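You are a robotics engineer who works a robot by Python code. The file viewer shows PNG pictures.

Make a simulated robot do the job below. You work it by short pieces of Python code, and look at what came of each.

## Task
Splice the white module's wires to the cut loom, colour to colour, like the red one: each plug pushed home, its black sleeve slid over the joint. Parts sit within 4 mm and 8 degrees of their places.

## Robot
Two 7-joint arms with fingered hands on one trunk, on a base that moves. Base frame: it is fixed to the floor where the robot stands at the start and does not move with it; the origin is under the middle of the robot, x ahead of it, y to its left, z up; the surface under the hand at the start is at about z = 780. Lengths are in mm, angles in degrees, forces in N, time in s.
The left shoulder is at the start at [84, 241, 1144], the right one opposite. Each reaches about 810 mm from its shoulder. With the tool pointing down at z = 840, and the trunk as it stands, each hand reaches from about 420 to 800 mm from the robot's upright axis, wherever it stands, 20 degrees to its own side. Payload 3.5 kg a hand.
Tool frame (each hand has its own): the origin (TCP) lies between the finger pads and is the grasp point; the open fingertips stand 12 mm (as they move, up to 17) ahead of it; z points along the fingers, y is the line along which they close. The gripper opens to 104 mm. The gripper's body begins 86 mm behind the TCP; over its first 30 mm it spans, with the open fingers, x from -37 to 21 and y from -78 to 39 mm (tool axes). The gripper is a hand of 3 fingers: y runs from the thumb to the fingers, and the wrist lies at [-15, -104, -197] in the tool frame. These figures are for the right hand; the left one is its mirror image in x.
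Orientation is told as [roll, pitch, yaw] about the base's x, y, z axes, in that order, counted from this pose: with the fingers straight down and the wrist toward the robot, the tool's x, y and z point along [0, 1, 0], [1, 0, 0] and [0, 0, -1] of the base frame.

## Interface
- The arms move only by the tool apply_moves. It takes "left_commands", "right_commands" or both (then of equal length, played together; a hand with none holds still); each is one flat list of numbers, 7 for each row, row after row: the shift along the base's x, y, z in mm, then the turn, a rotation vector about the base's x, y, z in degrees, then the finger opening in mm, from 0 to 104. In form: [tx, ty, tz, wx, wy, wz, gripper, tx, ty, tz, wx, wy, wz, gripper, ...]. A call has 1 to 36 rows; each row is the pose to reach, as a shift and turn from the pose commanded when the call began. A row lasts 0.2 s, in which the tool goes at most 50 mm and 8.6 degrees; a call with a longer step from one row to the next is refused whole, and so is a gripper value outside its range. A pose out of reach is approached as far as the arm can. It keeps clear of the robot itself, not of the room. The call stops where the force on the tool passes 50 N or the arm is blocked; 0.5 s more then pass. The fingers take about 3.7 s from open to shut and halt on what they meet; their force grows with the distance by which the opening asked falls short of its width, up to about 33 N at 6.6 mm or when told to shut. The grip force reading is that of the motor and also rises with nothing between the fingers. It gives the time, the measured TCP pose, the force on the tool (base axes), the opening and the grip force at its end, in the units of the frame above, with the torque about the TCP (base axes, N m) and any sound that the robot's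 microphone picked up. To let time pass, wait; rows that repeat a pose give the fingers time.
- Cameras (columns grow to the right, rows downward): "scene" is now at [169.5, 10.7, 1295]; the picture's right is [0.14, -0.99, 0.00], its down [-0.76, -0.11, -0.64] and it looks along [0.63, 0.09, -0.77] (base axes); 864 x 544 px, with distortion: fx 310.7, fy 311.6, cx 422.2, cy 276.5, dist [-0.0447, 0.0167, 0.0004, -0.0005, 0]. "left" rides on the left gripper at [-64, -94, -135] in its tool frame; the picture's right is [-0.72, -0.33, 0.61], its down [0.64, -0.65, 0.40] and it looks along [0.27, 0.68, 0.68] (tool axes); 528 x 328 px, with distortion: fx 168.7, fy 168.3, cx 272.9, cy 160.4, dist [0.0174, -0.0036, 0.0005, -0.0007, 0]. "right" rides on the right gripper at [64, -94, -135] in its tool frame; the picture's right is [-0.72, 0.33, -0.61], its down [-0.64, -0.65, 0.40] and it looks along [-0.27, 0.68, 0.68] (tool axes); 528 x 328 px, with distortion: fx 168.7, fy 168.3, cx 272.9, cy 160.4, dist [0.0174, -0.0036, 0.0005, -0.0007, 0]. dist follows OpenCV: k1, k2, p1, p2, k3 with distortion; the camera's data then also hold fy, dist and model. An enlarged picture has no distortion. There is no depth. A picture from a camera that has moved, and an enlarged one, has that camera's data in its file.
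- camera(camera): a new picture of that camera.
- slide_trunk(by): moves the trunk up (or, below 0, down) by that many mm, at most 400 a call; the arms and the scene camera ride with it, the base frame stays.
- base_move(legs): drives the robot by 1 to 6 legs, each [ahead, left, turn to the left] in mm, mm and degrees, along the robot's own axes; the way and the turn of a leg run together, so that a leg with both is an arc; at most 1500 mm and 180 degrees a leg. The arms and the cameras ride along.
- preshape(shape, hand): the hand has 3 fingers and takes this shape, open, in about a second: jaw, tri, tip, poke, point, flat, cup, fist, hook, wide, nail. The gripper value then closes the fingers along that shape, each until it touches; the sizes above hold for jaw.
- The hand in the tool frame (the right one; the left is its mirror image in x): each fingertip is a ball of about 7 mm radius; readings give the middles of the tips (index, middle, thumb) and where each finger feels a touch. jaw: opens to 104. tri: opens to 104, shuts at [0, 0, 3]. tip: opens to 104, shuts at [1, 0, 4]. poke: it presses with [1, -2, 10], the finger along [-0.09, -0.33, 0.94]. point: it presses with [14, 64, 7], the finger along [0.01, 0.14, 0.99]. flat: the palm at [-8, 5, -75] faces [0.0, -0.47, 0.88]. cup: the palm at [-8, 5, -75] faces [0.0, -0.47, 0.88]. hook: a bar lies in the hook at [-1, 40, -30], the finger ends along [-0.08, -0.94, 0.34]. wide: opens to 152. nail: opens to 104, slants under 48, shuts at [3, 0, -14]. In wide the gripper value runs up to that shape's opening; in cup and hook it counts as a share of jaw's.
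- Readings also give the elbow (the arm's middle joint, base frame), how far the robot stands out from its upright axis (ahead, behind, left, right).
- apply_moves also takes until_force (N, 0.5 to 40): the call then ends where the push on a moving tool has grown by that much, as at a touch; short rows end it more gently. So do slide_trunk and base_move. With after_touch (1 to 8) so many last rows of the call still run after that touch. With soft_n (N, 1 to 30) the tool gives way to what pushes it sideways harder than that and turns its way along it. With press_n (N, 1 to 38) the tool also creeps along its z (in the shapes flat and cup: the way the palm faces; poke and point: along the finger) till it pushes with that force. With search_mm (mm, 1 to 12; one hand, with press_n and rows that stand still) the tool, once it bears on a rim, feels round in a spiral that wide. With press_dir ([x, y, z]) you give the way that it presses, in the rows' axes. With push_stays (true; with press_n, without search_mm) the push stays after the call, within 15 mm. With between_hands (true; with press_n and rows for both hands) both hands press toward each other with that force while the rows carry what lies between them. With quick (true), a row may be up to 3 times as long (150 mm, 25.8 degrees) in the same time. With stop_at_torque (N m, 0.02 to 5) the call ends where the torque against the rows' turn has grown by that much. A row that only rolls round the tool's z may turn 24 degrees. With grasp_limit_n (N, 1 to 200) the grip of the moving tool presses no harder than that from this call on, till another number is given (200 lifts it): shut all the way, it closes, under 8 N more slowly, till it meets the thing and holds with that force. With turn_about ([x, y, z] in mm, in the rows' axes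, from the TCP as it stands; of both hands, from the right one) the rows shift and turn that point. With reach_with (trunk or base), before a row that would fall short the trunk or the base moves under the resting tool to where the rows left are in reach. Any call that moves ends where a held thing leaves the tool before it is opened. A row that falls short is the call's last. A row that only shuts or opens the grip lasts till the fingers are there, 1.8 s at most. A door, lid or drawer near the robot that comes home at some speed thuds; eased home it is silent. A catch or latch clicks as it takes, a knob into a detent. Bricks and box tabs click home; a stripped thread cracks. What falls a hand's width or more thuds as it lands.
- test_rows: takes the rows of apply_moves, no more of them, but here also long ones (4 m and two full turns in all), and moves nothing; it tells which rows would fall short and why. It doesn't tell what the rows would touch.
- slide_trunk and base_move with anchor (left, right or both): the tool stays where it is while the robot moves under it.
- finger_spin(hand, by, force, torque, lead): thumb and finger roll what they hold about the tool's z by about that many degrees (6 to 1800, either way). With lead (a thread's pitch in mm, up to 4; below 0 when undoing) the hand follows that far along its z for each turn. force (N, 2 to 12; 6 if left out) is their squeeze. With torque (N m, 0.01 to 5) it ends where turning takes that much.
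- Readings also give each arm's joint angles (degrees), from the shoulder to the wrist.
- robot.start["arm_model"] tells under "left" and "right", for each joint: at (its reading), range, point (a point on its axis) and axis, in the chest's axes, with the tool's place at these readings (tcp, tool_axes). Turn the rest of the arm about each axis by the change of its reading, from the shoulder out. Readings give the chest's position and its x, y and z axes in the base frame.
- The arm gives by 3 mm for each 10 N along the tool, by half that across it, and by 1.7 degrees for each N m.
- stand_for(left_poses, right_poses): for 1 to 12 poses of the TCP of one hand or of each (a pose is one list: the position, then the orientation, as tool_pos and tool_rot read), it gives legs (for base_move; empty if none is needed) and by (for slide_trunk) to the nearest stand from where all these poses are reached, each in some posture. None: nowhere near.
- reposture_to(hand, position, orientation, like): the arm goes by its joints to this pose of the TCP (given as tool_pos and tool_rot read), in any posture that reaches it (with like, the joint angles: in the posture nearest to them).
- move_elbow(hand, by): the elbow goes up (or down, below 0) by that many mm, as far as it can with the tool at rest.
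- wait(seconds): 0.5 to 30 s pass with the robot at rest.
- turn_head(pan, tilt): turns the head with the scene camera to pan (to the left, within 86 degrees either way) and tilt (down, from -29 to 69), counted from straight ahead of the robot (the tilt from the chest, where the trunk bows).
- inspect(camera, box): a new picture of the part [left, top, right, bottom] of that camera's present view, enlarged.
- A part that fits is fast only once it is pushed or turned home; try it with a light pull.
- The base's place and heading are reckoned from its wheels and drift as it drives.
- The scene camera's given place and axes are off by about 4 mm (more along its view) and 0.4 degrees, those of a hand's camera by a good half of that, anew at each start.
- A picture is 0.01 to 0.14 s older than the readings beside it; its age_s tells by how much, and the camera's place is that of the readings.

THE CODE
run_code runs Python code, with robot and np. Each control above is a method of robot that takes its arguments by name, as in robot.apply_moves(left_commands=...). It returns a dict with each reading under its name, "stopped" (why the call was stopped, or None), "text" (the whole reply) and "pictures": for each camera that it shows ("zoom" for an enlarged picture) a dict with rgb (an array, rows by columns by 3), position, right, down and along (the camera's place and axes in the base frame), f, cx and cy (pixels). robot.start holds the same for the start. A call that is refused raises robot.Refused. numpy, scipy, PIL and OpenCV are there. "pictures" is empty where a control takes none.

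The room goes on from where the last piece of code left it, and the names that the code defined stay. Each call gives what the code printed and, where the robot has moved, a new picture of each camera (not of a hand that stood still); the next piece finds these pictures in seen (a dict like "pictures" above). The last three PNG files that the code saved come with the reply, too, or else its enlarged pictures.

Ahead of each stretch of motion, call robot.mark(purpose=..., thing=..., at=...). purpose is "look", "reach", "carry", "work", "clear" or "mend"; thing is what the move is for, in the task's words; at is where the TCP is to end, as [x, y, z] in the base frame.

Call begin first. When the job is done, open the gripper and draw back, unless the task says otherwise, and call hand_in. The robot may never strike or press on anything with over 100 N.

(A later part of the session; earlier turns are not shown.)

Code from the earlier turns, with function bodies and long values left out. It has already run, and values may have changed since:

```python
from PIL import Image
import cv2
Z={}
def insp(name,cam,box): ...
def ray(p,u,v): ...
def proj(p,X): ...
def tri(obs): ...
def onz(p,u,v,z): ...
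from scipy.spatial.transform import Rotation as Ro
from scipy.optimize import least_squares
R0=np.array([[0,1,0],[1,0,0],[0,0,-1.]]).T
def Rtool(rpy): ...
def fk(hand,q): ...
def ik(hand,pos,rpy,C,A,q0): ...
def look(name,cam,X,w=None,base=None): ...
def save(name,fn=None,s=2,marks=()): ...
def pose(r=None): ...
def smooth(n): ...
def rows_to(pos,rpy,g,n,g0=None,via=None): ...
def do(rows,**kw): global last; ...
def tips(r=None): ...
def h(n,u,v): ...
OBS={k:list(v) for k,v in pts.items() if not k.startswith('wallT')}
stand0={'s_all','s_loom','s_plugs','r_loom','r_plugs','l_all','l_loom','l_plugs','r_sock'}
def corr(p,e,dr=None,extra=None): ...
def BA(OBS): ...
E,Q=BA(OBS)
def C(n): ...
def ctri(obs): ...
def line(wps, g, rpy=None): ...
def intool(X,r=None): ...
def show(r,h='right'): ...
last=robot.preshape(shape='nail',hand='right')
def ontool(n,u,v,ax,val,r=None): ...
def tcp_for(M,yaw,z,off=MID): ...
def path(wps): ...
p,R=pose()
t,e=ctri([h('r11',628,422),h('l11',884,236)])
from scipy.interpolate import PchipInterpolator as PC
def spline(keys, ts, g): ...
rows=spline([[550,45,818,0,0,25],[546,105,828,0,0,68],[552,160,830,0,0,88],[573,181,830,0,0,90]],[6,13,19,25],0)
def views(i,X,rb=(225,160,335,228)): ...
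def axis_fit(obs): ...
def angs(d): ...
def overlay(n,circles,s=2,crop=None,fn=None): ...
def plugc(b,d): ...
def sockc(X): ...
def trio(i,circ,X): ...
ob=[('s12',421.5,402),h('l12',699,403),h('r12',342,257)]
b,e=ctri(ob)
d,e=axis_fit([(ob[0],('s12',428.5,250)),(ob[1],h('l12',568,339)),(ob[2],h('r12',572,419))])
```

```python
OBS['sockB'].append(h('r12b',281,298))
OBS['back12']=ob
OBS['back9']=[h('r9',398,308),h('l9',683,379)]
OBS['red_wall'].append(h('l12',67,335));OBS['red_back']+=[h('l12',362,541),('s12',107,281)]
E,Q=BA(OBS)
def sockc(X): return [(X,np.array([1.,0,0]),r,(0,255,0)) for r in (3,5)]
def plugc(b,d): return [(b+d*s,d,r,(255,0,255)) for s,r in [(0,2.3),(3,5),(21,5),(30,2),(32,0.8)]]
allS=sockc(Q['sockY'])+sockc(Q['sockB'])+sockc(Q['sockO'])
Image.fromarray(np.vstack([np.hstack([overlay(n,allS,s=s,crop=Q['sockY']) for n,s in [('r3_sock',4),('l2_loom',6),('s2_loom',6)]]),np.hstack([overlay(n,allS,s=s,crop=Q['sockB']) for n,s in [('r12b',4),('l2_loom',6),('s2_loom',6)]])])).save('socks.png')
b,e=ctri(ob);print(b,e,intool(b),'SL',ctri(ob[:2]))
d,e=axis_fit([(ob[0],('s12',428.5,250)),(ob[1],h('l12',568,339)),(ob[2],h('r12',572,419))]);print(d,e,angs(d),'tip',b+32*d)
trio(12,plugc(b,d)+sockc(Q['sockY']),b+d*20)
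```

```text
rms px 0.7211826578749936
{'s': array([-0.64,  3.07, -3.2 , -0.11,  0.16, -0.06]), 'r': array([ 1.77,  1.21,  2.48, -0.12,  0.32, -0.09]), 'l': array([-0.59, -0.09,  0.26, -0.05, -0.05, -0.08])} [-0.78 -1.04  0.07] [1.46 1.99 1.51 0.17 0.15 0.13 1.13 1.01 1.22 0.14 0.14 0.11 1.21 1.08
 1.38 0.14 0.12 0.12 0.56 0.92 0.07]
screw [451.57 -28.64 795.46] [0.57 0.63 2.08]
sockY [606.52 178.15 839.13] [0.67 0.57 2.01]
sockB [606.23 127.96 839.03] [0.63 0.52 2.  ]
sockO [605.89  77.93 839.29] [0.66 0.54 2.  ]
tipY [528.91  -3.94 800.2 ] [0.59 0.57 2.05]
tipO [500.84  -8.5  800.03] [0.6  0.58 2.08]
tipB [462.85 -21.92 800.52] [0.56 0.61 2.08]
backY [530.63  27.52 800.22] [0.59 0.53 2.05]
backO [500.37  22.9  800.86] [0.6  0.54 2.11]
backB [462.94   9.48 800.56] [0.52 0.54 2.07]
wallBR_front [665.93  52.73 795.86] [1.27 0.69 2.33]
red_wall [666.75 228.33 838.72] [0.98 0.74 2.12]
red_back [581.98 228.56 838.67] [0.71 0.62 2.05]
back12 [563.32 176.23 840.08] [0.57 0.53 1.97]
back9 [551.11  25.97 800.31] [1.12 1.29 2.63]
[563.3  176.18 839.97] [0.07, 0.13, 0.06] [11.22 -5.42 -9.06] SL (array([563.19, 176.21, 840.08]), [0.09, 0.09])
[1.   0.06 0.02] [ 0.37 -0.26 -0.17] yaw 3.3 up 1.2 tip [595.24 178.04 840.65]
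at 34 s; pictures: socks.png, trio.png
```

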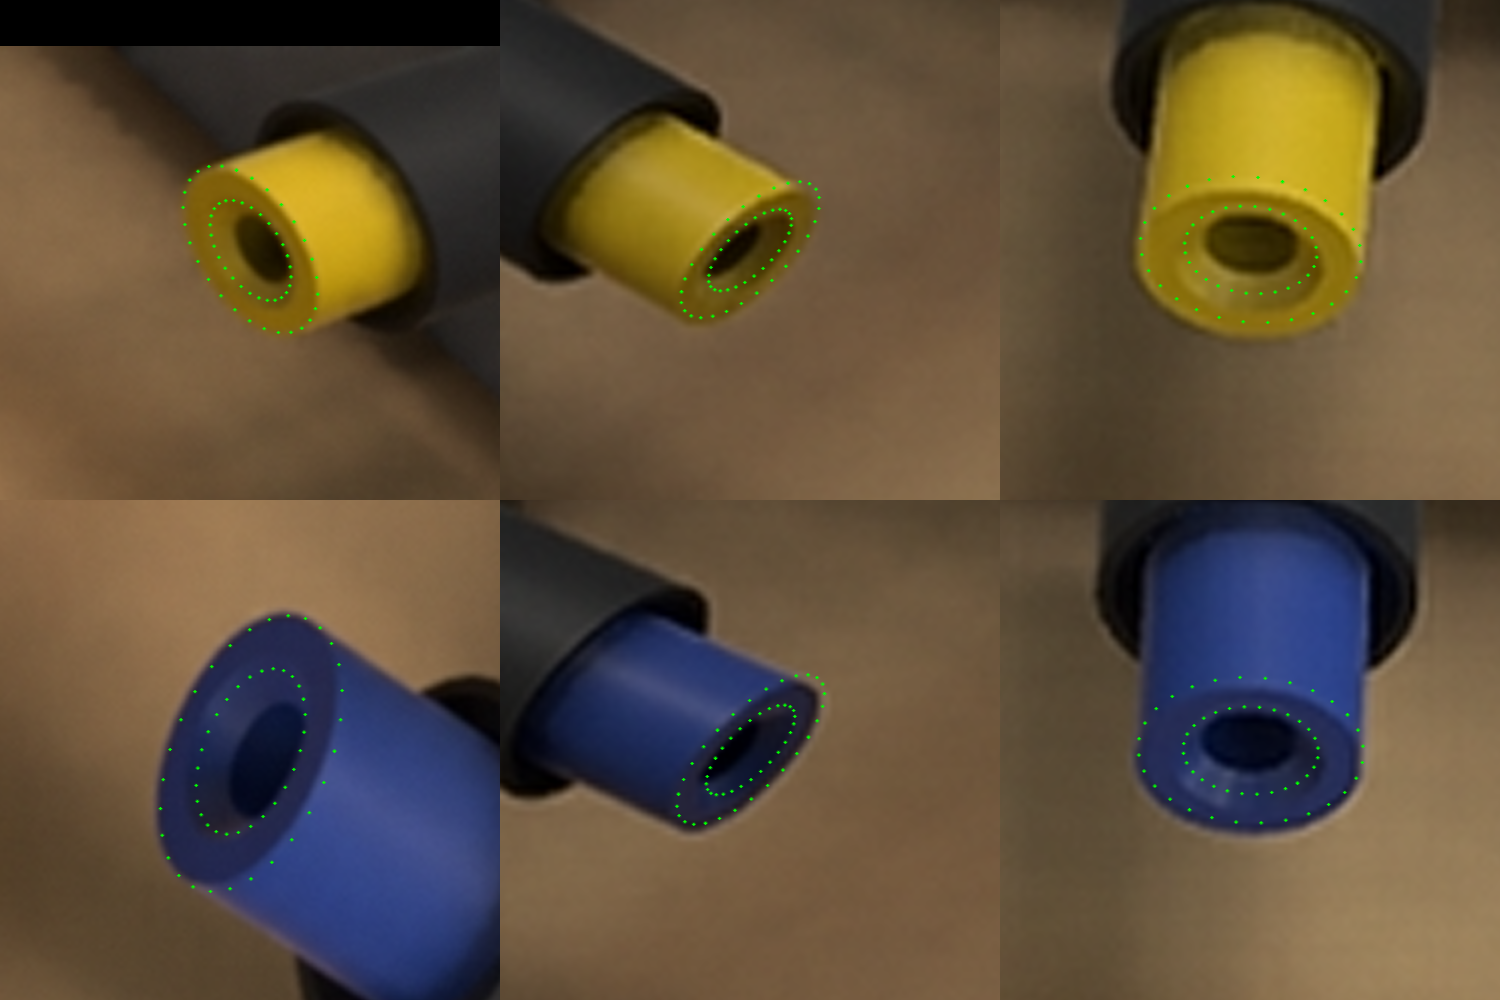

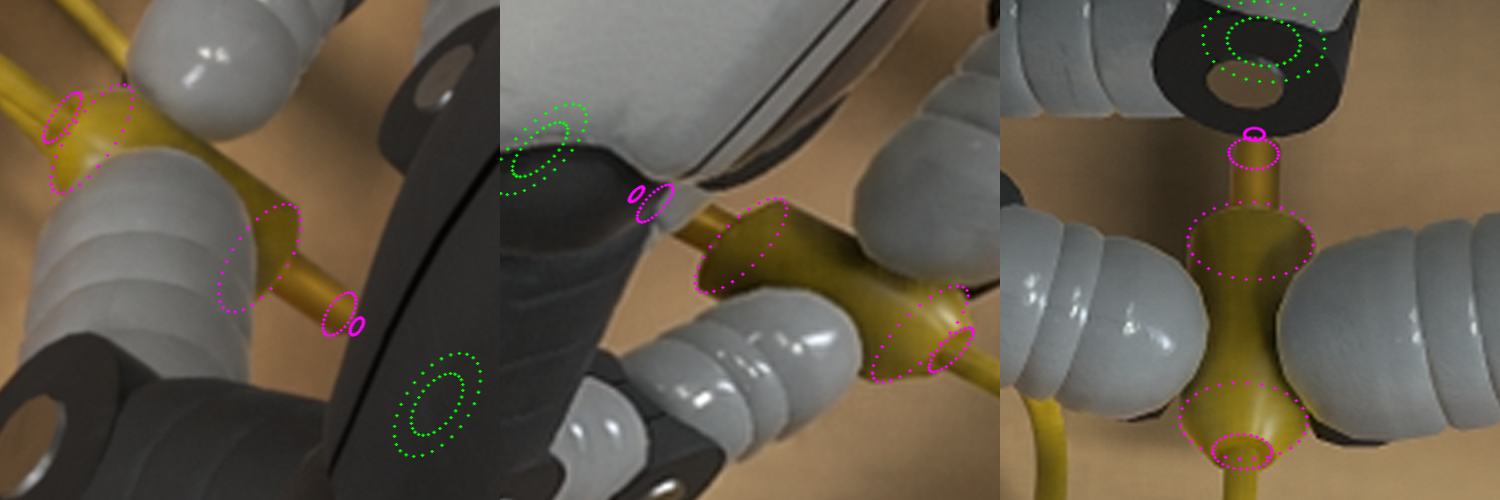

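```python
SOCK={'Y':np.array([606.3,178.15,838.6]),'B':np.array([606.0,128.0,838.6]),'O':np.array([605.7,77.9,838.7])}
AX=np.array([1,-0.006,0]);AX/=np.linalg.norm(AX)
def align(b,d,target_tip):
    # returns TCP pos and R that put the plug's tip at target with axis AX
    p,R=pose();ax=np.cross(d,AX);dR=Ro.from_rotvec(ax/np.linalg.norm(ax)*np.arcsin(np.linalg.norm(ax))).as_matrix()
    return target_tip+dR@(p-(b+32*d)),dR@R
bt,dt=intool(b),pose()[1].T@d
pT,RT=align(b,d,SOCK['Y']-2*AX);print(pT)
robot.mark(purpose='carry',thing='yellow plug',at=[float(x) for x in pT])
do(rows_to(pT,RT,0,5))
p,R=pose();b=p+R@bt;d=R@dt;print('pred',b,angs(d),b+32*d)
views(13,b+15*d);trio(13,plugc(b,d)+sockc(SOCK['Y']),b+d*20)
```

```text
[583.73 183.05 829.39]
stopped: None t 35.2
   right_tool_pos: [581.7, 183.7, 830.8]
   right_tool_rot: [0.7, -0.1, 86.1]
   right_contact_force: [-0.1, 0.3, 0.0]
   right_moment: [0.01, 0.01, 0.01]
   right_width: 3.1
   right_finger_force: 4.3
   right_fingertips: [[3.5, 7.7, -13.6], [-9.2, -2.2, -54.7], [3.0, -13.0, -14.7]]
   right_touch: [[-0.7, 1.5, -7.6], -, [2.5, -8.0, -9.9]]
   right_joint angles: [76.0, 15.2, -72.9, 72.0, 87.2, -62.0, -38.4]
   chest position: [109.4, 164.1, 1148.0]
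pred [570.25 179.03 839.99] yaw -0.4 up 0.1 [602.25 178.82 840.06]
at 35 s; pictures: scene, right, l13.png, s13.png, trio.png
```

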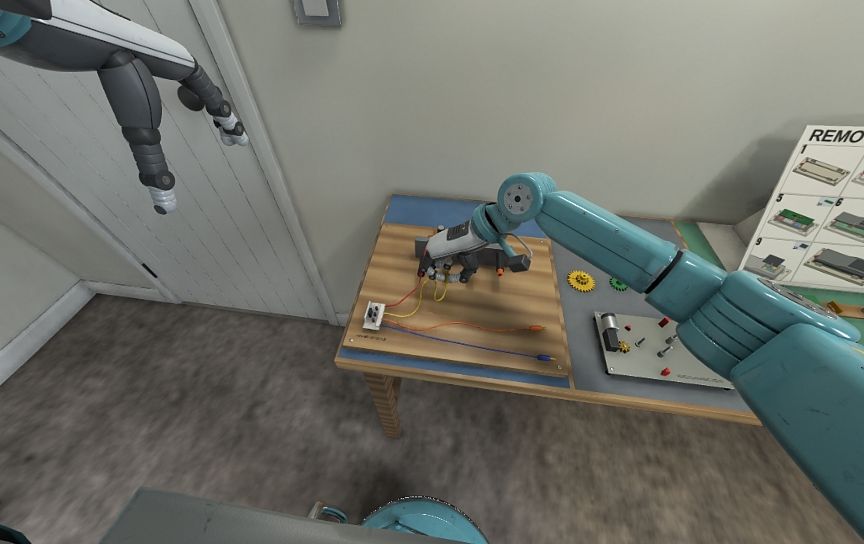

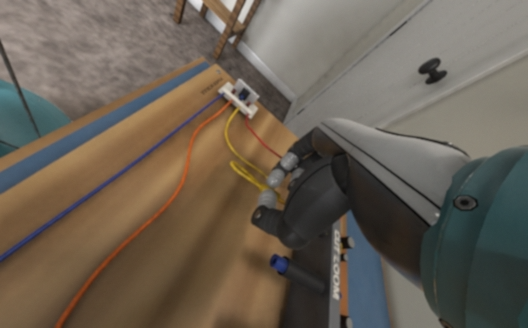

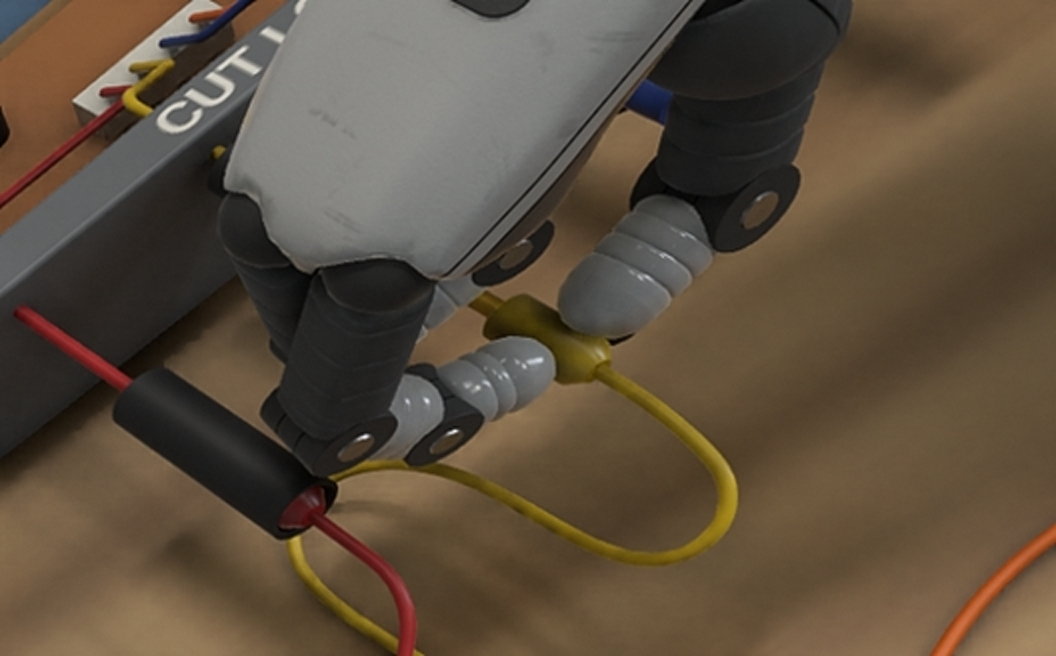

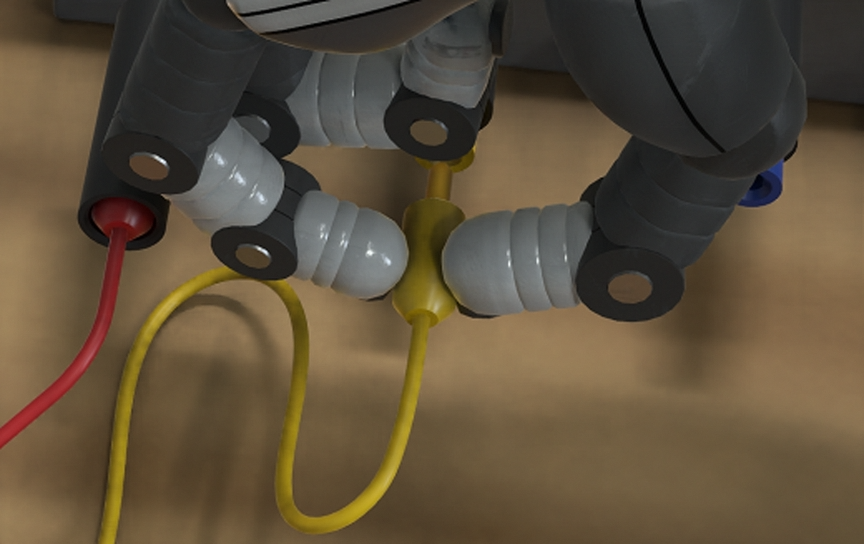

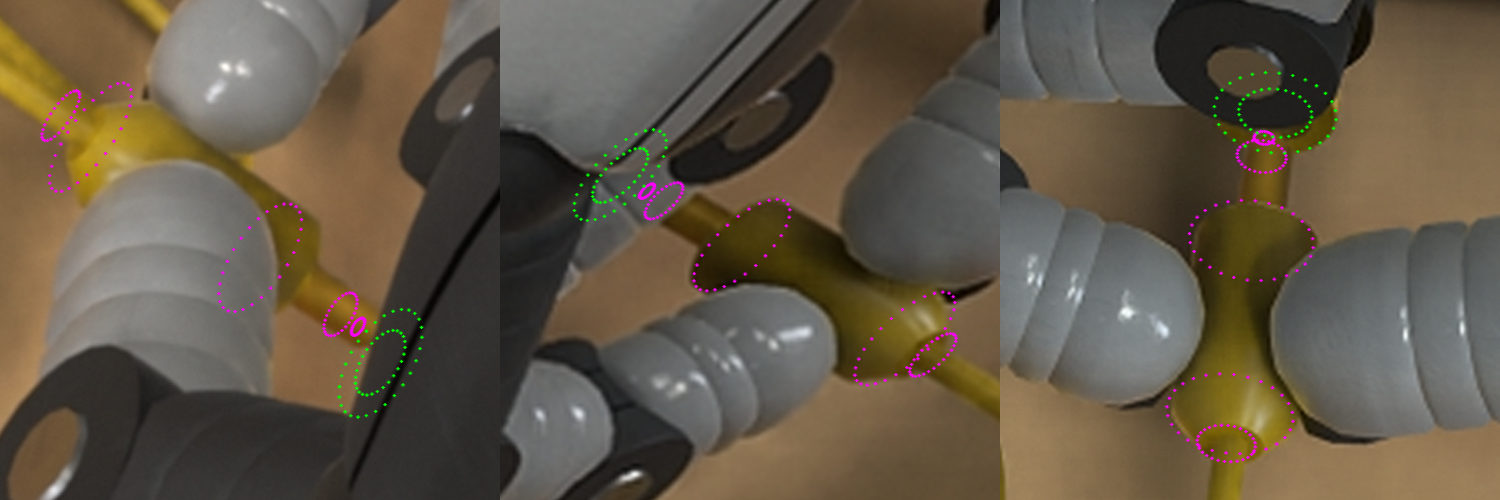

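```python
rr=robot.camera(camera='right');print(rr['text']);print(Z['r13']['position'],rr['pictures']['right']['position'],last['pictures']['right']['position'] if 'right' in last['pictures'] else None)
p,R=pose();pc=last['pictures']['right'];CAMT=R.T@(pc['position']-p);CAMR=R.T@np.array([pc['right'],pc['down'],pc['along']]).T;print(CAMT,CAMR)
pc=robot.start['pictures']['right'];p,R=pose(robot.start);print(R.T@(pc['position']-p),R.T@np.array([pc['right'],pc['down'],pc['along']]).T)
def refresh():
    pc=robot.camera(camera='right')['pictures']['right'];R=np.array([pc['right'],pc['down'],pc['along']]).T@CAMR.T
    last['right_tool_pos']=list(pc['position']-R@CAMT);last['right_tool_rot']=list(Ro.from_matrix(R@R0.T).as_euler('xyz',degrees=True))
    print('rest pose',np.array(last['right_tool_pos']),np.array(last['right_tool_rot']))
refresh()
p,R=pose();b=p+R@bt;d=R@dt;print('pred',b,angs(d),b+32*d)
views(13,b+15*d);trio(13,plugc(b,d)+sockc(SOCK['Y']),b+d*20)
```

```text
taken
[514.4  92.3 966.7] [514.4  92.3 966.7] None
Traceback (most recent call last):
  File "code29", line 3, in <module>
    p,R=pose();pc=last['pictures']['right'];CAMT=R.T@(pc['position']-p);CAMR=R.T@np.array([pc['right'],pc['down'],pc['along']]).T;print(CAMT,CAMR)
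                  ~~~~~~~~~~~~~~~~^^^^^^^^^
KeyError: 'right'
at 35 s; pictures: none, as the robot has not moved
```

```python
pc=robot.start['pictures']['right'];p,R=pose(robot.start);CAMT=R.T@(pc['position']-p);CAMR=R.T@np.array([pc['right'],pc['down'],pc['along']]).T;print(CAMT)
def refresh():
    pc=robot.camera(camera='right')['pictures']['right'];R=np.array([pc['right'],pc['down'],pc['along']]).T@CAMR.T
    last['right_tool_pos']=list(pc['position']-R@CAMT);last['right_tool_rot']=list(Ro.from_matrix(R@R0.T).as_euler('xyz',degrees=True))
    print('rest pose',np.array(last['right_tool_pos']),np.array(last['right_tool_rot']))
for n in ('r3_plugs','r4','r7','r9','r11','r12','r12b','r13'):
    pc=Z[n];R=np.array([pc['right'],pc['down'],pc['along']]).T@CAMR.T;print(n,pc['position']-R@CAMT,Ro.from_matrix(R@R0.T).as_euler('xyz',degrees=True),pc['f'],pc['cx'],pc['cy'],pc['age_s'])
refresh()
p,R=pose();b=p+R@bt;d=R@dt;print('pred',b,angs(d),b+32*d)
views(13,b+15*d);trio(13,plugc(b,d)+sockc(SOCK['Y']),b+d*20);save('r13')
```

```text
[  62.54  -93.9  -135.89]
r3_plugs [529.29  22.15 843.77] [-0.03 -0.15 -2.62] 596.0 291.3 36.9 0.034
r4 [530.18  18.47 806.25] [ 0.35  0.17 -2.7 ] 811.9 301.5 50.7 0.029
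r7 [527.88  15.16 818.34] [ 0.26  0.11 -2.63] 636.7 237.0 114.8 0.043
r9 [557.64  20.75 788.57] [ 0.07 -0.34 -0.41] 637.2 237.0 39.3 0.023
r11 [556.35  19.73 806.07] [ 0.06 -0.27 -4.08] 811.2 253.8 2.7 0.043
r12 [571.76 179.4  830.01] [-0.13 -0.22 89.63] 811.2 229.7 2.7 0.045
r12b [571.76 179.4  830.01] [-0.13 -0.22 89.63] 895.7 120.9 -392.7 0.045
r13 [580.99 181.82 829.79] [ 0.99 -0.02 86.  ] 811.2 229.7 2.7 0.039
rest pose [580.99 181.82 829.79] [ 0.99 -0.02 86.  ]
pred [569.57 177.18 839.05] yaw -0.5 up -0.2 [601.57 176.91 838.95]
at 35 s; pictures: s13.png, trio.png, r13.png
```

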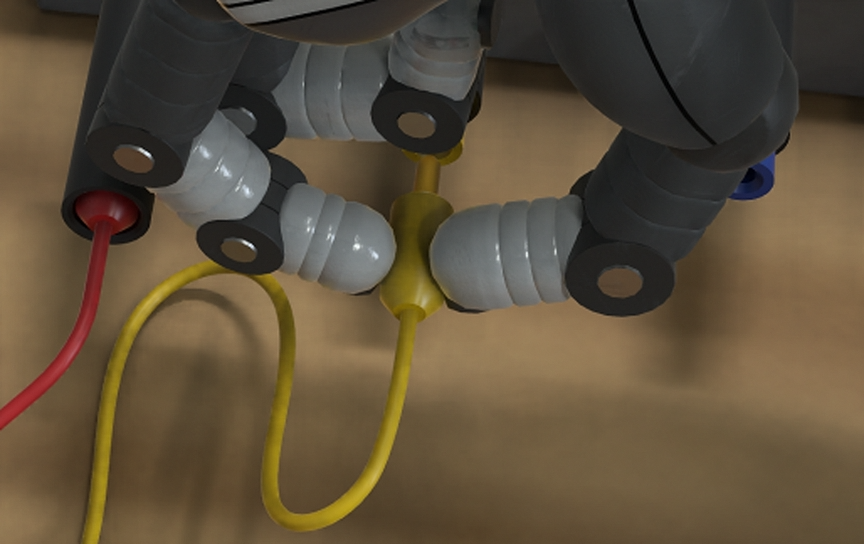

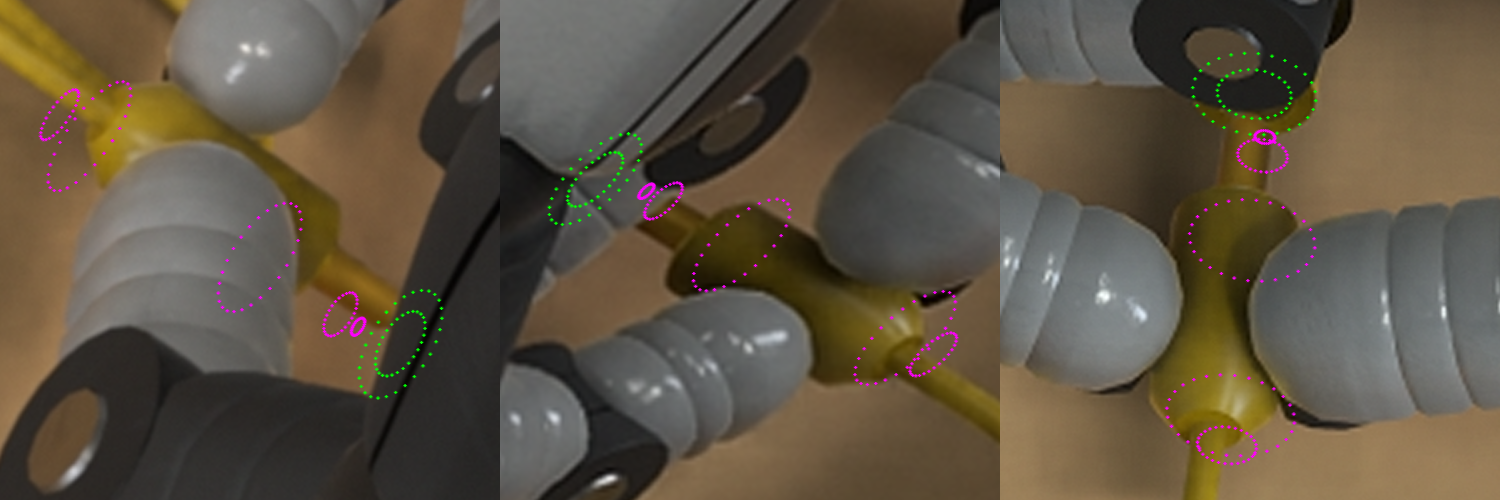

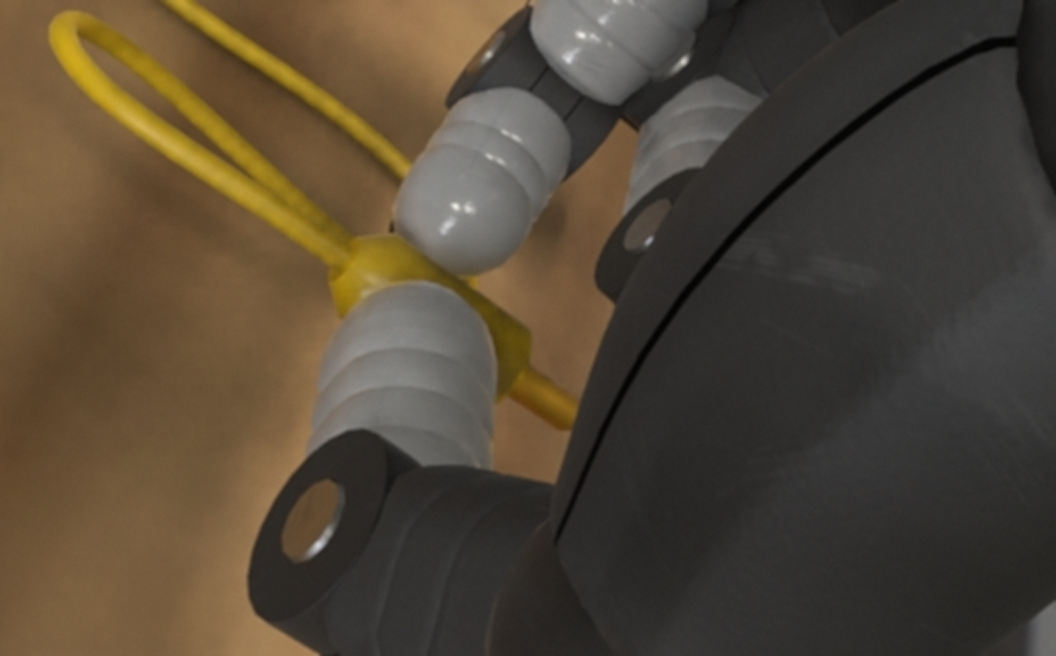

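```python
CAN={}
for c in 'sl':
    ns=[n for n in Z if n[0]==c and n not in stand0];U={}
    for n in ns: U[tuple(Z[n]['position'])]=Z[n]
    pos=np.array([z['position'] for z in U.values()]);Rs=Ro.from_matrix([np.array([z['right'],z['down'],z['along']]).T for z in U.values()])
    print(c,len(U),pos.mean(0),pos.std(0),(Rs*Rs.mean().inv()).as_rotvec(degrees=True).std(0))
    A=Rs.mean().as_matrix();CAN[c]=dict(position=pos.mean(0),right=A[:,0],down=A[:,1],along=A[:,2])
    for n in ns: Z[n]=dict(Z[n]);Z[n].update(CAN[c])
def insp(name,cam,box):
    z=dict(robot.inspect(camera=cam,box=list(box))['pictures']['zoom'])
    if cam[0] in CAN:
        if np.linalg.norm(z['position']-CAN[cam[0]]['position'])>3.5: print('!! camera moved',cam,z['position'])
        else: z.update(CAN[cam[0]])
    Z[name]=z;return z
def setobs(k,o):
    OBS[k]=[x for x in OBS[k] if x[0]!=o[0]]+[o]
for k,n in [('sockY','s2_loom'),('sockB','s2_loom'),('sockY','l2_loom'),('sockB','l2_loom')]: print(k,[x for x in OBS[k] if x[0]==n])
def BA(OBS):
    keys=list(OBS);vk=lambda n:tuple(np.round(Z[n]['position'],1))+(n[0],)
    views=sorted({vk(n) for k in keys for n,_,_ in OBS[k]});vid=lambda n:views.index(vk(n))
    x0=np.r_[np.zeros(21+6*len(views)),np.ravel([tri([o for o in OBS[k]])[0] for k in keys])];o0=21+6*len(views)
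    can=[vk('s12'),vk('l12')]
    sig=np.r_[[2.5,2.5,4,.3,.3,.3],[1.3,1.3,2,.18,.18,.18]*2,[6,6,.5],np.ravel([[.2]*3+[.02]*3 if v in can else [.7]*3+[.06]*3 for v in views])]
    def f(x):
        res=list(x[:o0]/sig)
        for i,k in enumerate(keys):
            X=x[o0+3*i:o0+3*i+3]
            for n,u,v in OBS[k]:
                c='srl'.index(n[0]);j=21+6*vid(n)
                p=corr(Z[n],x[6*c:6*c+6],x[18:21] if n in stand0 else None,x[j:j+6]*(vk(n) not in can))
                res+=list((proj(p,X)-[u,v])/1.0)
            if k in('tipY','tipO','tipB'): res.append((X[2]-798.8)/0.7)
        return np.array(res)
    s=least_squares(f,x0,loss='soft_l1')
    print('rms px',np.sqrt(np.mean(s.fun[o0:]**2)))
    E={c:s.x[6*i:6*i+6] for i,c in enumerate('srl')};print(E,s.x[18:21])
    Q={k:s.x[o0+3*i:o0+3*i+3] for i,k in enumerate(keys)}
    for k in keys:print(k,Q[k])
    return E,Q
setobs('sockY',('s2_loom',315,314));setobs('sockB',('s2_loom',500,334));setobs('sockO',('s2_loom',688.5,354.5))
E,Q=BA(OBS)
allS=sockc(Q['sockY'])+sockc(Q['sockB'])+sockc(Q['sockO'])
Image.fromarray(np.vstack([np.hstack([overlay(n,allS,s=6,crop=Q[k]) for k in ('sockY','sockB','sockO')]) for n in ('l2_loom','s2_loom')])).save('socks.png')
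b=np.array([571.3,179.3,839.0]);d=AX
trio(13,plugc(b,d)+sockc(Q['sockY']),b+d*20)
```

```text
s 11 [ 209.27  159.97 1295.11] [12.58 47.2   0.1 ] [0.   0.   0.01]
l 9 [ 353.98  343.19 1265.73] [13.75 51.97  0.31] [0.   0.02 0.01]
sockY [('s2_loom', 315, 312.5)]
sockB [('s2_loom', 500, 332.5)]
sockY [('l2_loom', 210.75, 234.25)]
sockB [('l2_loom', 330.75, 144.25)]
rms px 0.7450589362944653
{'s': array([-11.19,   0.55,   2.13,  -0.03,  -0.13,   0.02]), 'r': array([ 0.89,  1.34,  3.21, -0.01,  0.13, -0.1 ]), 'l': array([-9.55,  4.37,  7.15, -0.45, -0.42,  0.12])} [ -3.87 -15.57   0.13]
screw [451.3  -28.51 794.2 ]
sockY [604.44 177.51 839.32]
sockB [604.39 127.68 838.92]
sockO [604.38  77.91 838.7 ]
tipY [528.49  -3.76 798.79]
tipO [500.42  -8.37 798.76]
tipB [462.55 -21.87 799.16]
backY [530.03  27.64 799.14]
backO [499.92  22.91 799.64]
backB [462.54   9.46 799.45]
wallBR_front [664.44  53.13 795.32]
red_wall [663.97 227.52 839.6 ]
red_back [579.68 227.38 839.53]
back12 [561.53 175.23 840.36]
back9 [549.04  28.28 802.41]
at 35 s; pictures: socks.png, trio.png
```

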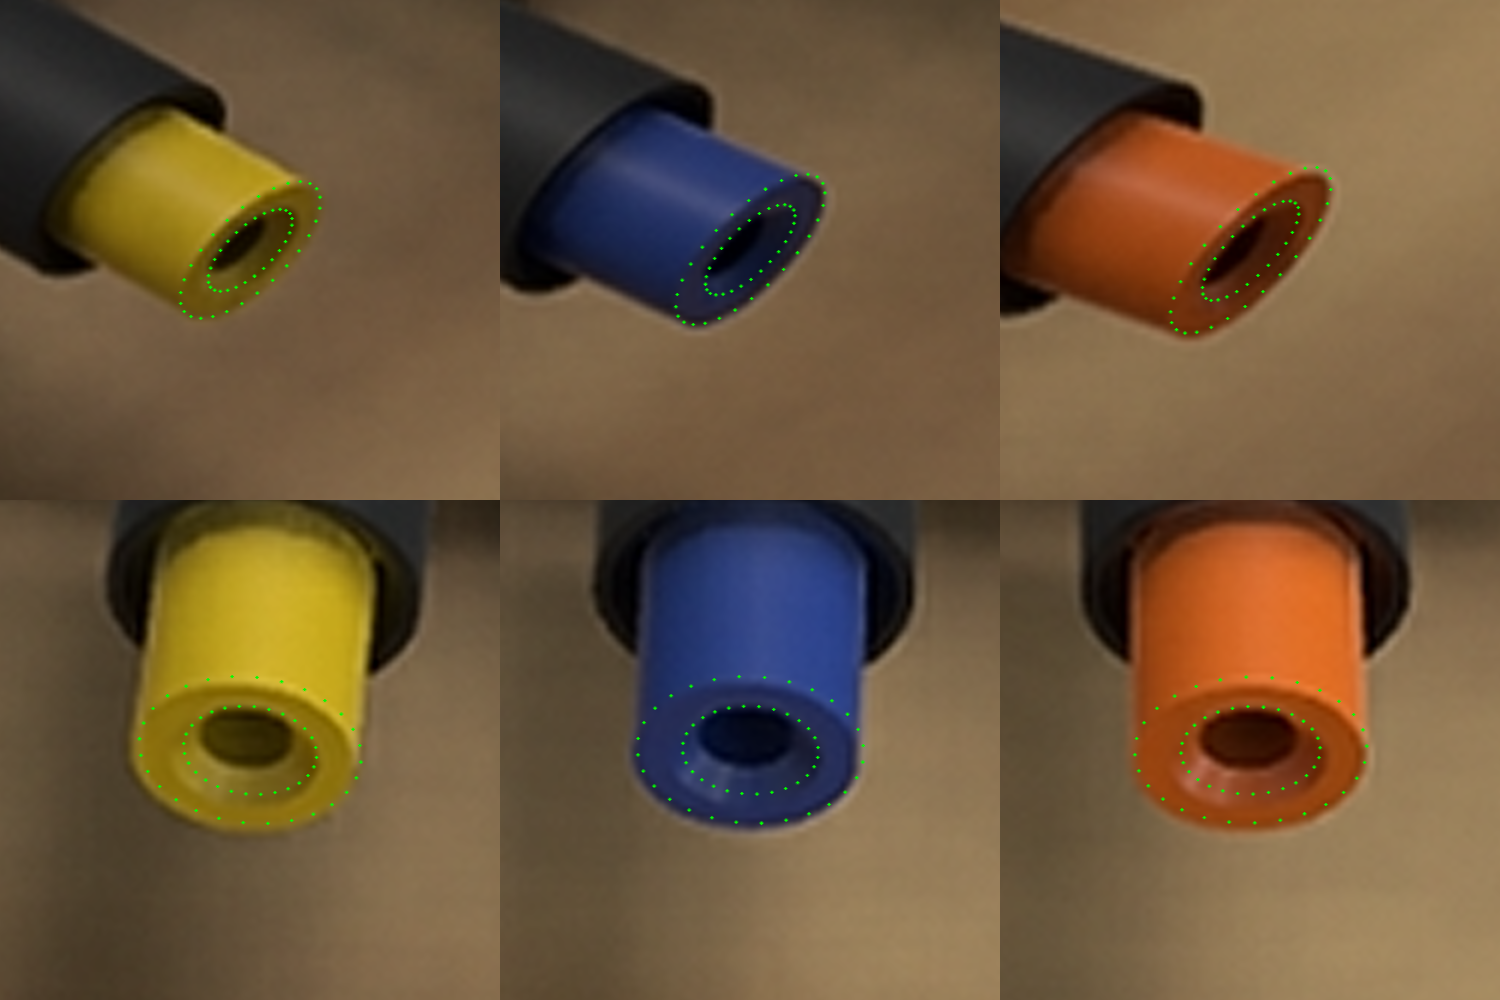

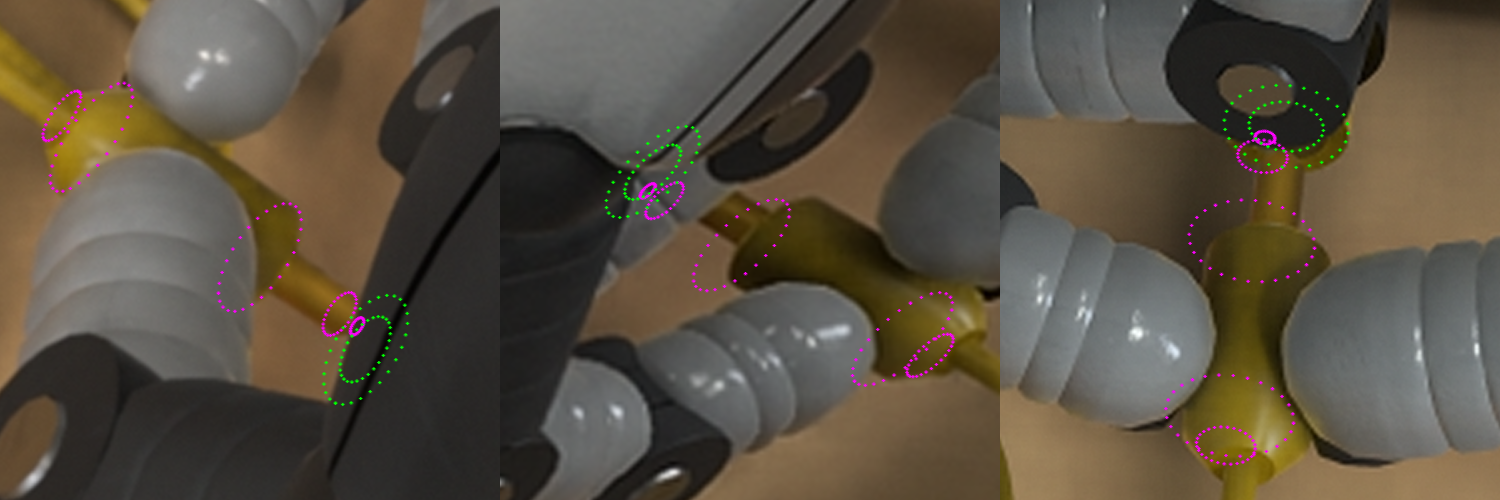

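```python
stand0|={'s_tips','l_tips','r_tips'}
for c,n,cam in (('s',11,'scene'),('l',9,'left')):
    CAN[c]['position']=(n*CAN[c]['position']-robot.start['pictures'][cam]['position'])/(n-1);print(CAN[c]['position'])
    for k in Z:
        if k[0]==c and k not in stand0: Z[k].update(CAN[c])
setobs('sockY',('s2_loom',315,315));setobs('sockB',('s2_loom',500,335));setobs('sockO',('s2_loom',688.5,355.5))
setobs('sockY',('l2_loom',210.25,235));setobs('sockB',('l2_loom',330.5,144.75));setobs('sockO',h('l2_loom',916,97))
E,Q=BA(OBS)
for k in ('sockY','sockB','sockO'):
    X,e=ctri([o for o in OBS[k] if o[0] in('s2_loom','l2_loom')]);SOCK[k[-1]]=X;print(k,X,e)
b12,e=ctri(ob[:2]);print('b12',b12,e)
# track the plug's rear from picture 12 to 13
def track(n0,uv,n1,guess,r=22,sr=25):
    a=Z[n0]['rgb'];bb=Z[n1]['rgb'];u,v=int(round(uv[0])),int(round(uv[1]));T=a[v-r:v+r+1,u-r:u+r+1]
    gu,gv=int(guess[0]),int(guess[1]);S_=bb[gv-r-sr:gv+r+sr+1,gu-r-sr:gu+r+sr+1]
    m=cv2.matchTemplate(np.ascontiguousarray(S_),np.ascontiguousarray(T),cv2.TM_CCOEFF_NORMED);j,i=np.unravel_index(m.argmax(),m.shape)
    return (n1,gu-sr+i+uv[0]-u,gv-sr+j+uv[1]-v)
g=b12+[8.5,2.5,-1.2]
ob13=[track('s12',ob[0][1:],'s13',proj(C('s13'),g)),track('l12',ob[1][1:],'l13',proj(C('l13'),g),r=12,sr=14)];print(ob13)
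b,e=ctri(ob13);print(b,e,'tip',b+32*AX,'err',b+32*AX-SOCK['Y'])
trio(13,plugc(b,AX)+sockc(SOCK['Y']),b+AX*20)
```

```text
[ 213.25  174.9  1295.12]
[ 358.84  361.56 1265.62]
rms px 0.716044099820393
{'s': array([-1.43,  3.32, -2.93, -0.14,  0.18, -0.05]), 'r': array([ 1.09,  1.17,  3.31, -0.13,  0.24, -0.11]), 'l': array([-0.26,  0.  ,  0.58, -0.1 , -0.08, -0.04])} [-0.62 -1.44  0.1 ]
screw [451.69 -28.34 794.  ]
sockY [606.63 178.79 837.65]
sockB [606.33 128.52 837.61]
sockO [605.99  78.42 837.82]
tipY [529.08  -3.56 798.87]
tipO [500.99  -8.12 798.67]
tipB [463.01 -21.62 799.01]
backY [530.76  27.95 798.92]
backO [500.52  23.32 799.49]
backB [463.06   9.85 799.16]
wallBR_front [666.24  53.21 794.4 ]
red_wall [666.73 228.93 837.67]
red_back [581.92 229.05 837.62]
back12 [563.06 176.62 839.26]
back9 [551.    26.69 799.69]
sockY [606.74 178.72 837.34] [0.22, 0.22]
sockB [606.07 128.64 837.79] [0.08, 0.08]
sockO [606.45  78.2  837.01] [0.04, 0.04]
b12 [562.83 176.68 839.53] [0.05, 0.05]
[('s13', np.float64(409.5), np.int64(312)), ('l13', np.float64(295.25), np.float64(185.25))]
[570.48 179.18 838.66] [0.11, 0.11] tip [602.48 178.99 838.66] err [-4.26  0.27  1.31]
at 35 s; pictures: trio.png
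```

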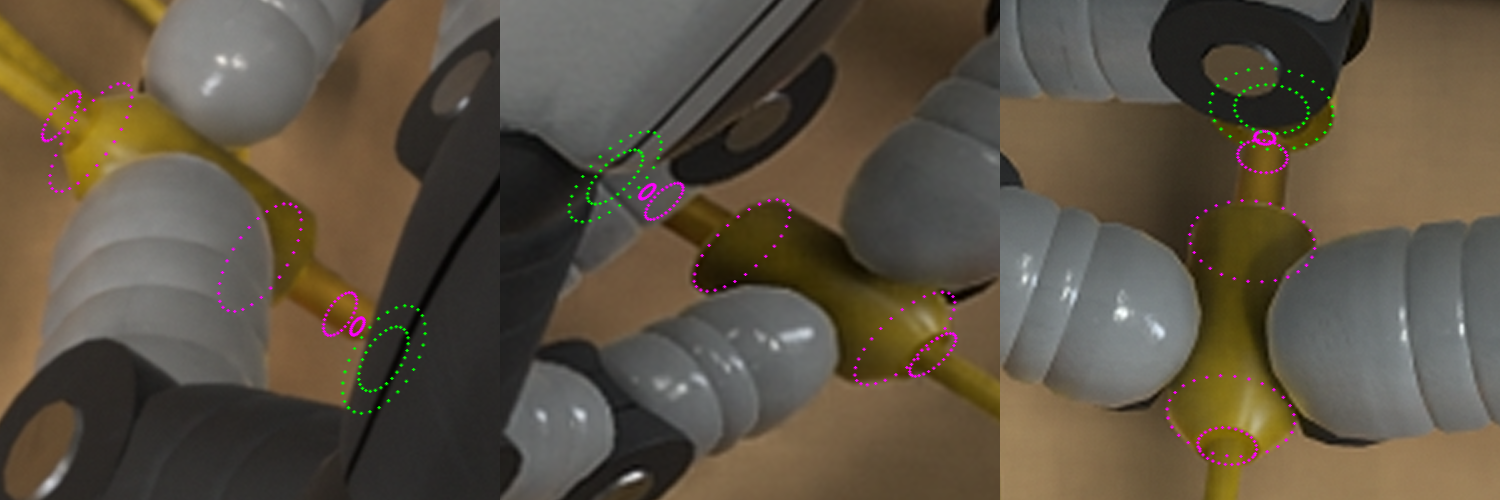

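```python
robot.mark(purpose='work',thing='yellow plug',at=[598,183,829])
do([[x,-0.3-0.006*x,-0.9,0,0,0,0] for x in (1.5,3,4.5,6,7.5,9,10.5,12,13.2,14.4,15.4,16.4,17.4)],until_force=7)
def relook(i,guess,i0,ob0):
    views(i,guess+15*AX)
    o=[track(f's{i0}',ob0[0][1:],f's{i}',proj(C(f's{i}'),guess),sr=40),track(f'l{i0}',ob0[1][1:],f'l{i}',proj(C(f'l{i}'),guess),r=12,sr=30)]
    b,e=ctri(o);print('back',b,e);return b,o
b,ob14=relook(14,b+[12,-0.3,-0.9],13,ob13);print('front face - socket',b+21*AX-SOCK['Y'])
trio(14,plugc(b,AX)+sockc(SOCK['Y']),b+AX*20);save('r14')
```

```text
stopped: stopped in row 10 (right hand): the force on the tool changed by as much as was asked; the commanded pose now lies on the row's line, as far along as the tool got t 37.8
   right_tool_pos: [593.2, 183.5, 828.6]
   right_tool_rot: [0.9, 0.0, 86.4]
   right_contact_force: [-2.2, 2.1, -0.7]
   right_moment: [-0.02, 0.0, 0.03]
   right_width: 2.8
   right_finger_force: 10.1
   right_fingertips: [[3.5, 7.7, -13.6], [-8.9, -2.3, -58.1], [4.0, -13.4, -15.0]]
   right_touch: [[-0.1, 2.1, -8.4], -, [3.1, -6.7, -9.1]]
   right_joint angles: [76.3, 13.4, -72.1, 67.5, 88.2, -62.7, -41.6]
   chest position: [109.3, 164.3, 1148.0]
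back [579.26 180.06 836.61] [0.23, 0.23]
front face - socket [-6.48  1.22 -0.74]
at 38 s; pictures: scene, right, s14.png, trio.png, r14.png
```

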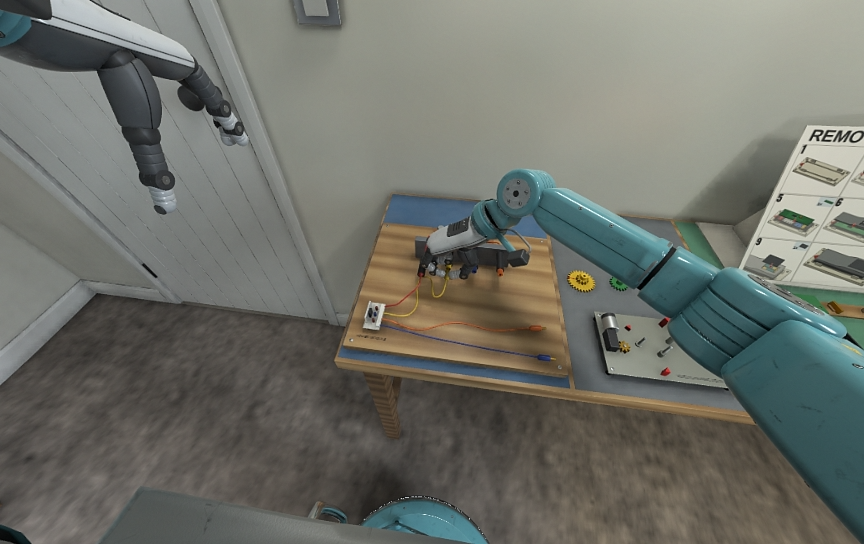

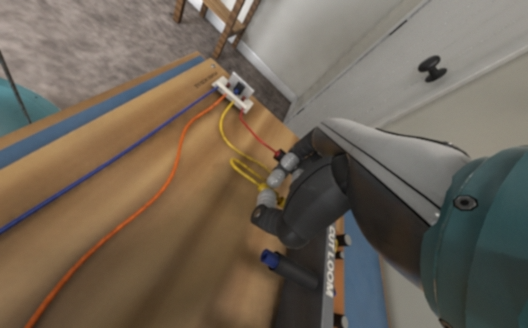

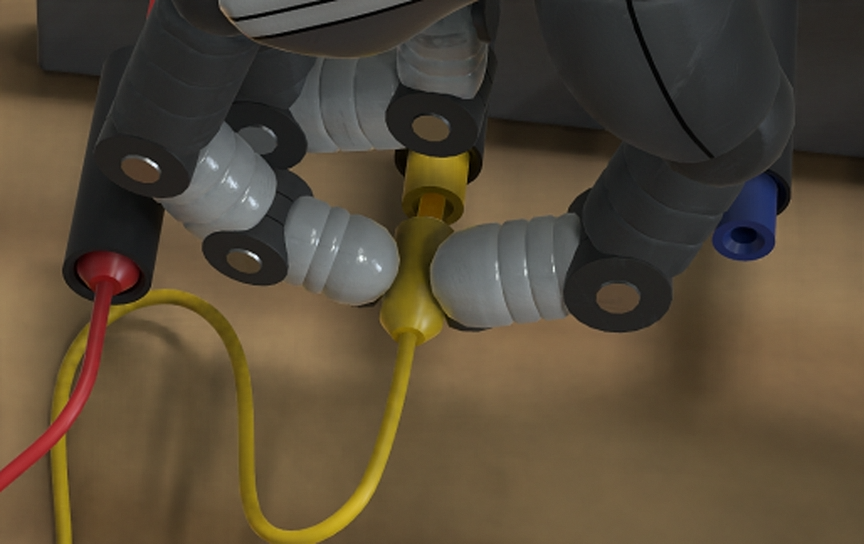

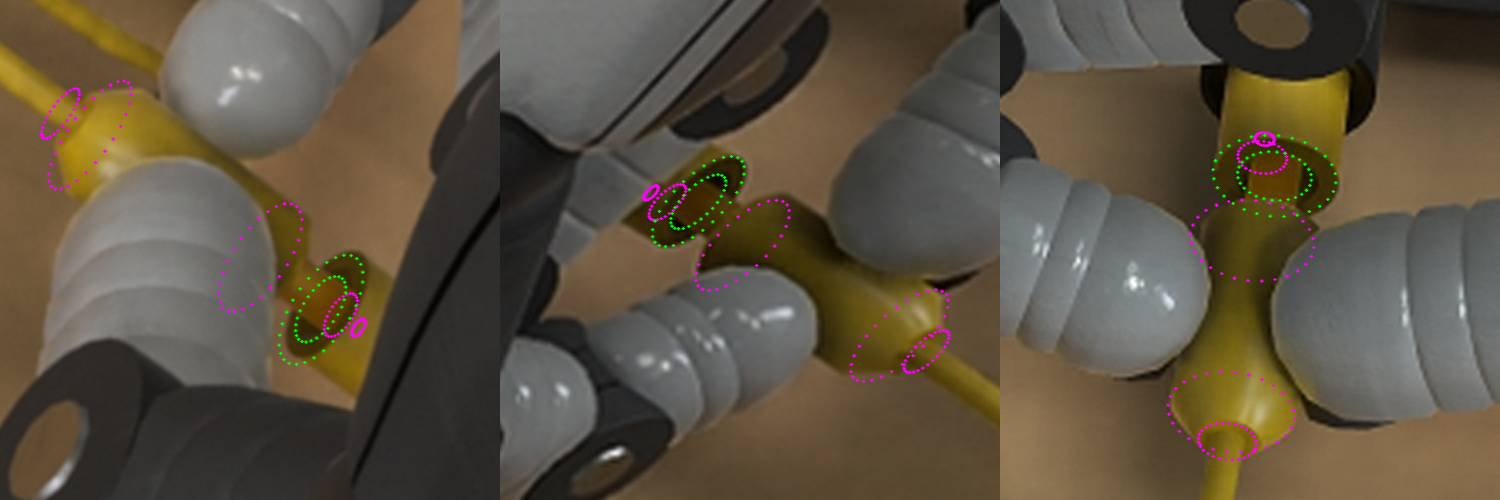

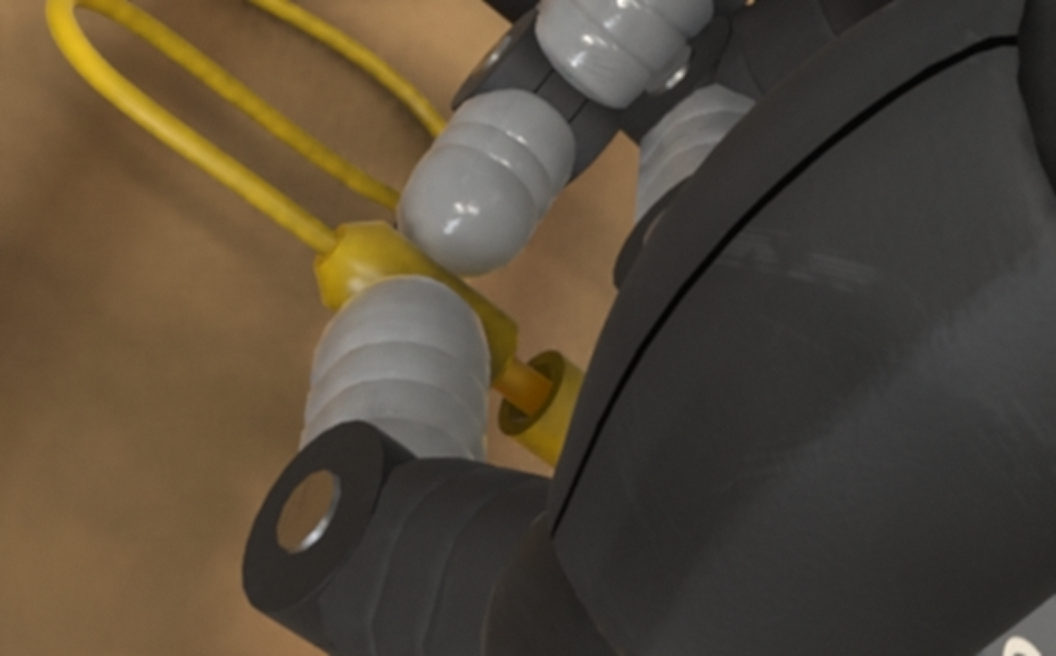

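```python
robot.mark(purpose='work',thing='yellow plug',at=[601,183,829])
do([[0,-0.3,0.2,0,0,1.2,0],[0,-0.5,0.4,0,0,2.5,0]]+[[x,-0.5,0.4,0,0,2.5,0] for x in (0.8,1.8,2.8,3.8,4.8,5.8,6.8,7.8,8.8)],until_force=12,grasp_limit_n=22)
b,ob15=relook(15,b+[4,-0.7,0.4],14,ob14);print('front face - socket',b+21*AX-SOCK['Y'])
trio(15,plugc(b,AX)+sockc(SOCK['Y']),b+AX*20);save('r15')
```

```text
stopped: None t 40.4
   right_tool_pos: [598.3, 183.1, 828.1]
   right_tool_rot: [1.0, 0.1, 88.7]
   right_contact_force: [-9.0, 3.5, -0.5]
   right_moment: [-0.03, -0.03, 0.06]
   right_width: 2.0
   right_finger_force: 21.0
   right_fingertips: [[3.5, 7.7, -13.6], [-9.7, -1.9, -59.5], [4.5, -12.0, -15.3]]
   right_touch: [[-0.4, 1.8, -8.0], -, [2.8, -6.7, -8.1]]
   right_joint angles: [76.8, 11.6, -71.3, 63.2, 90.2, -64.7, -46.6]
   chest position: [106.3, 165.4, 1148.6]
back [583.41 180.21 836.39] [0.15, 0.15]
front face - socket [-2.33  1.36 -0.96]
at 40 s; pictures: scene, right, s15.png, trio.png, r15.png
```

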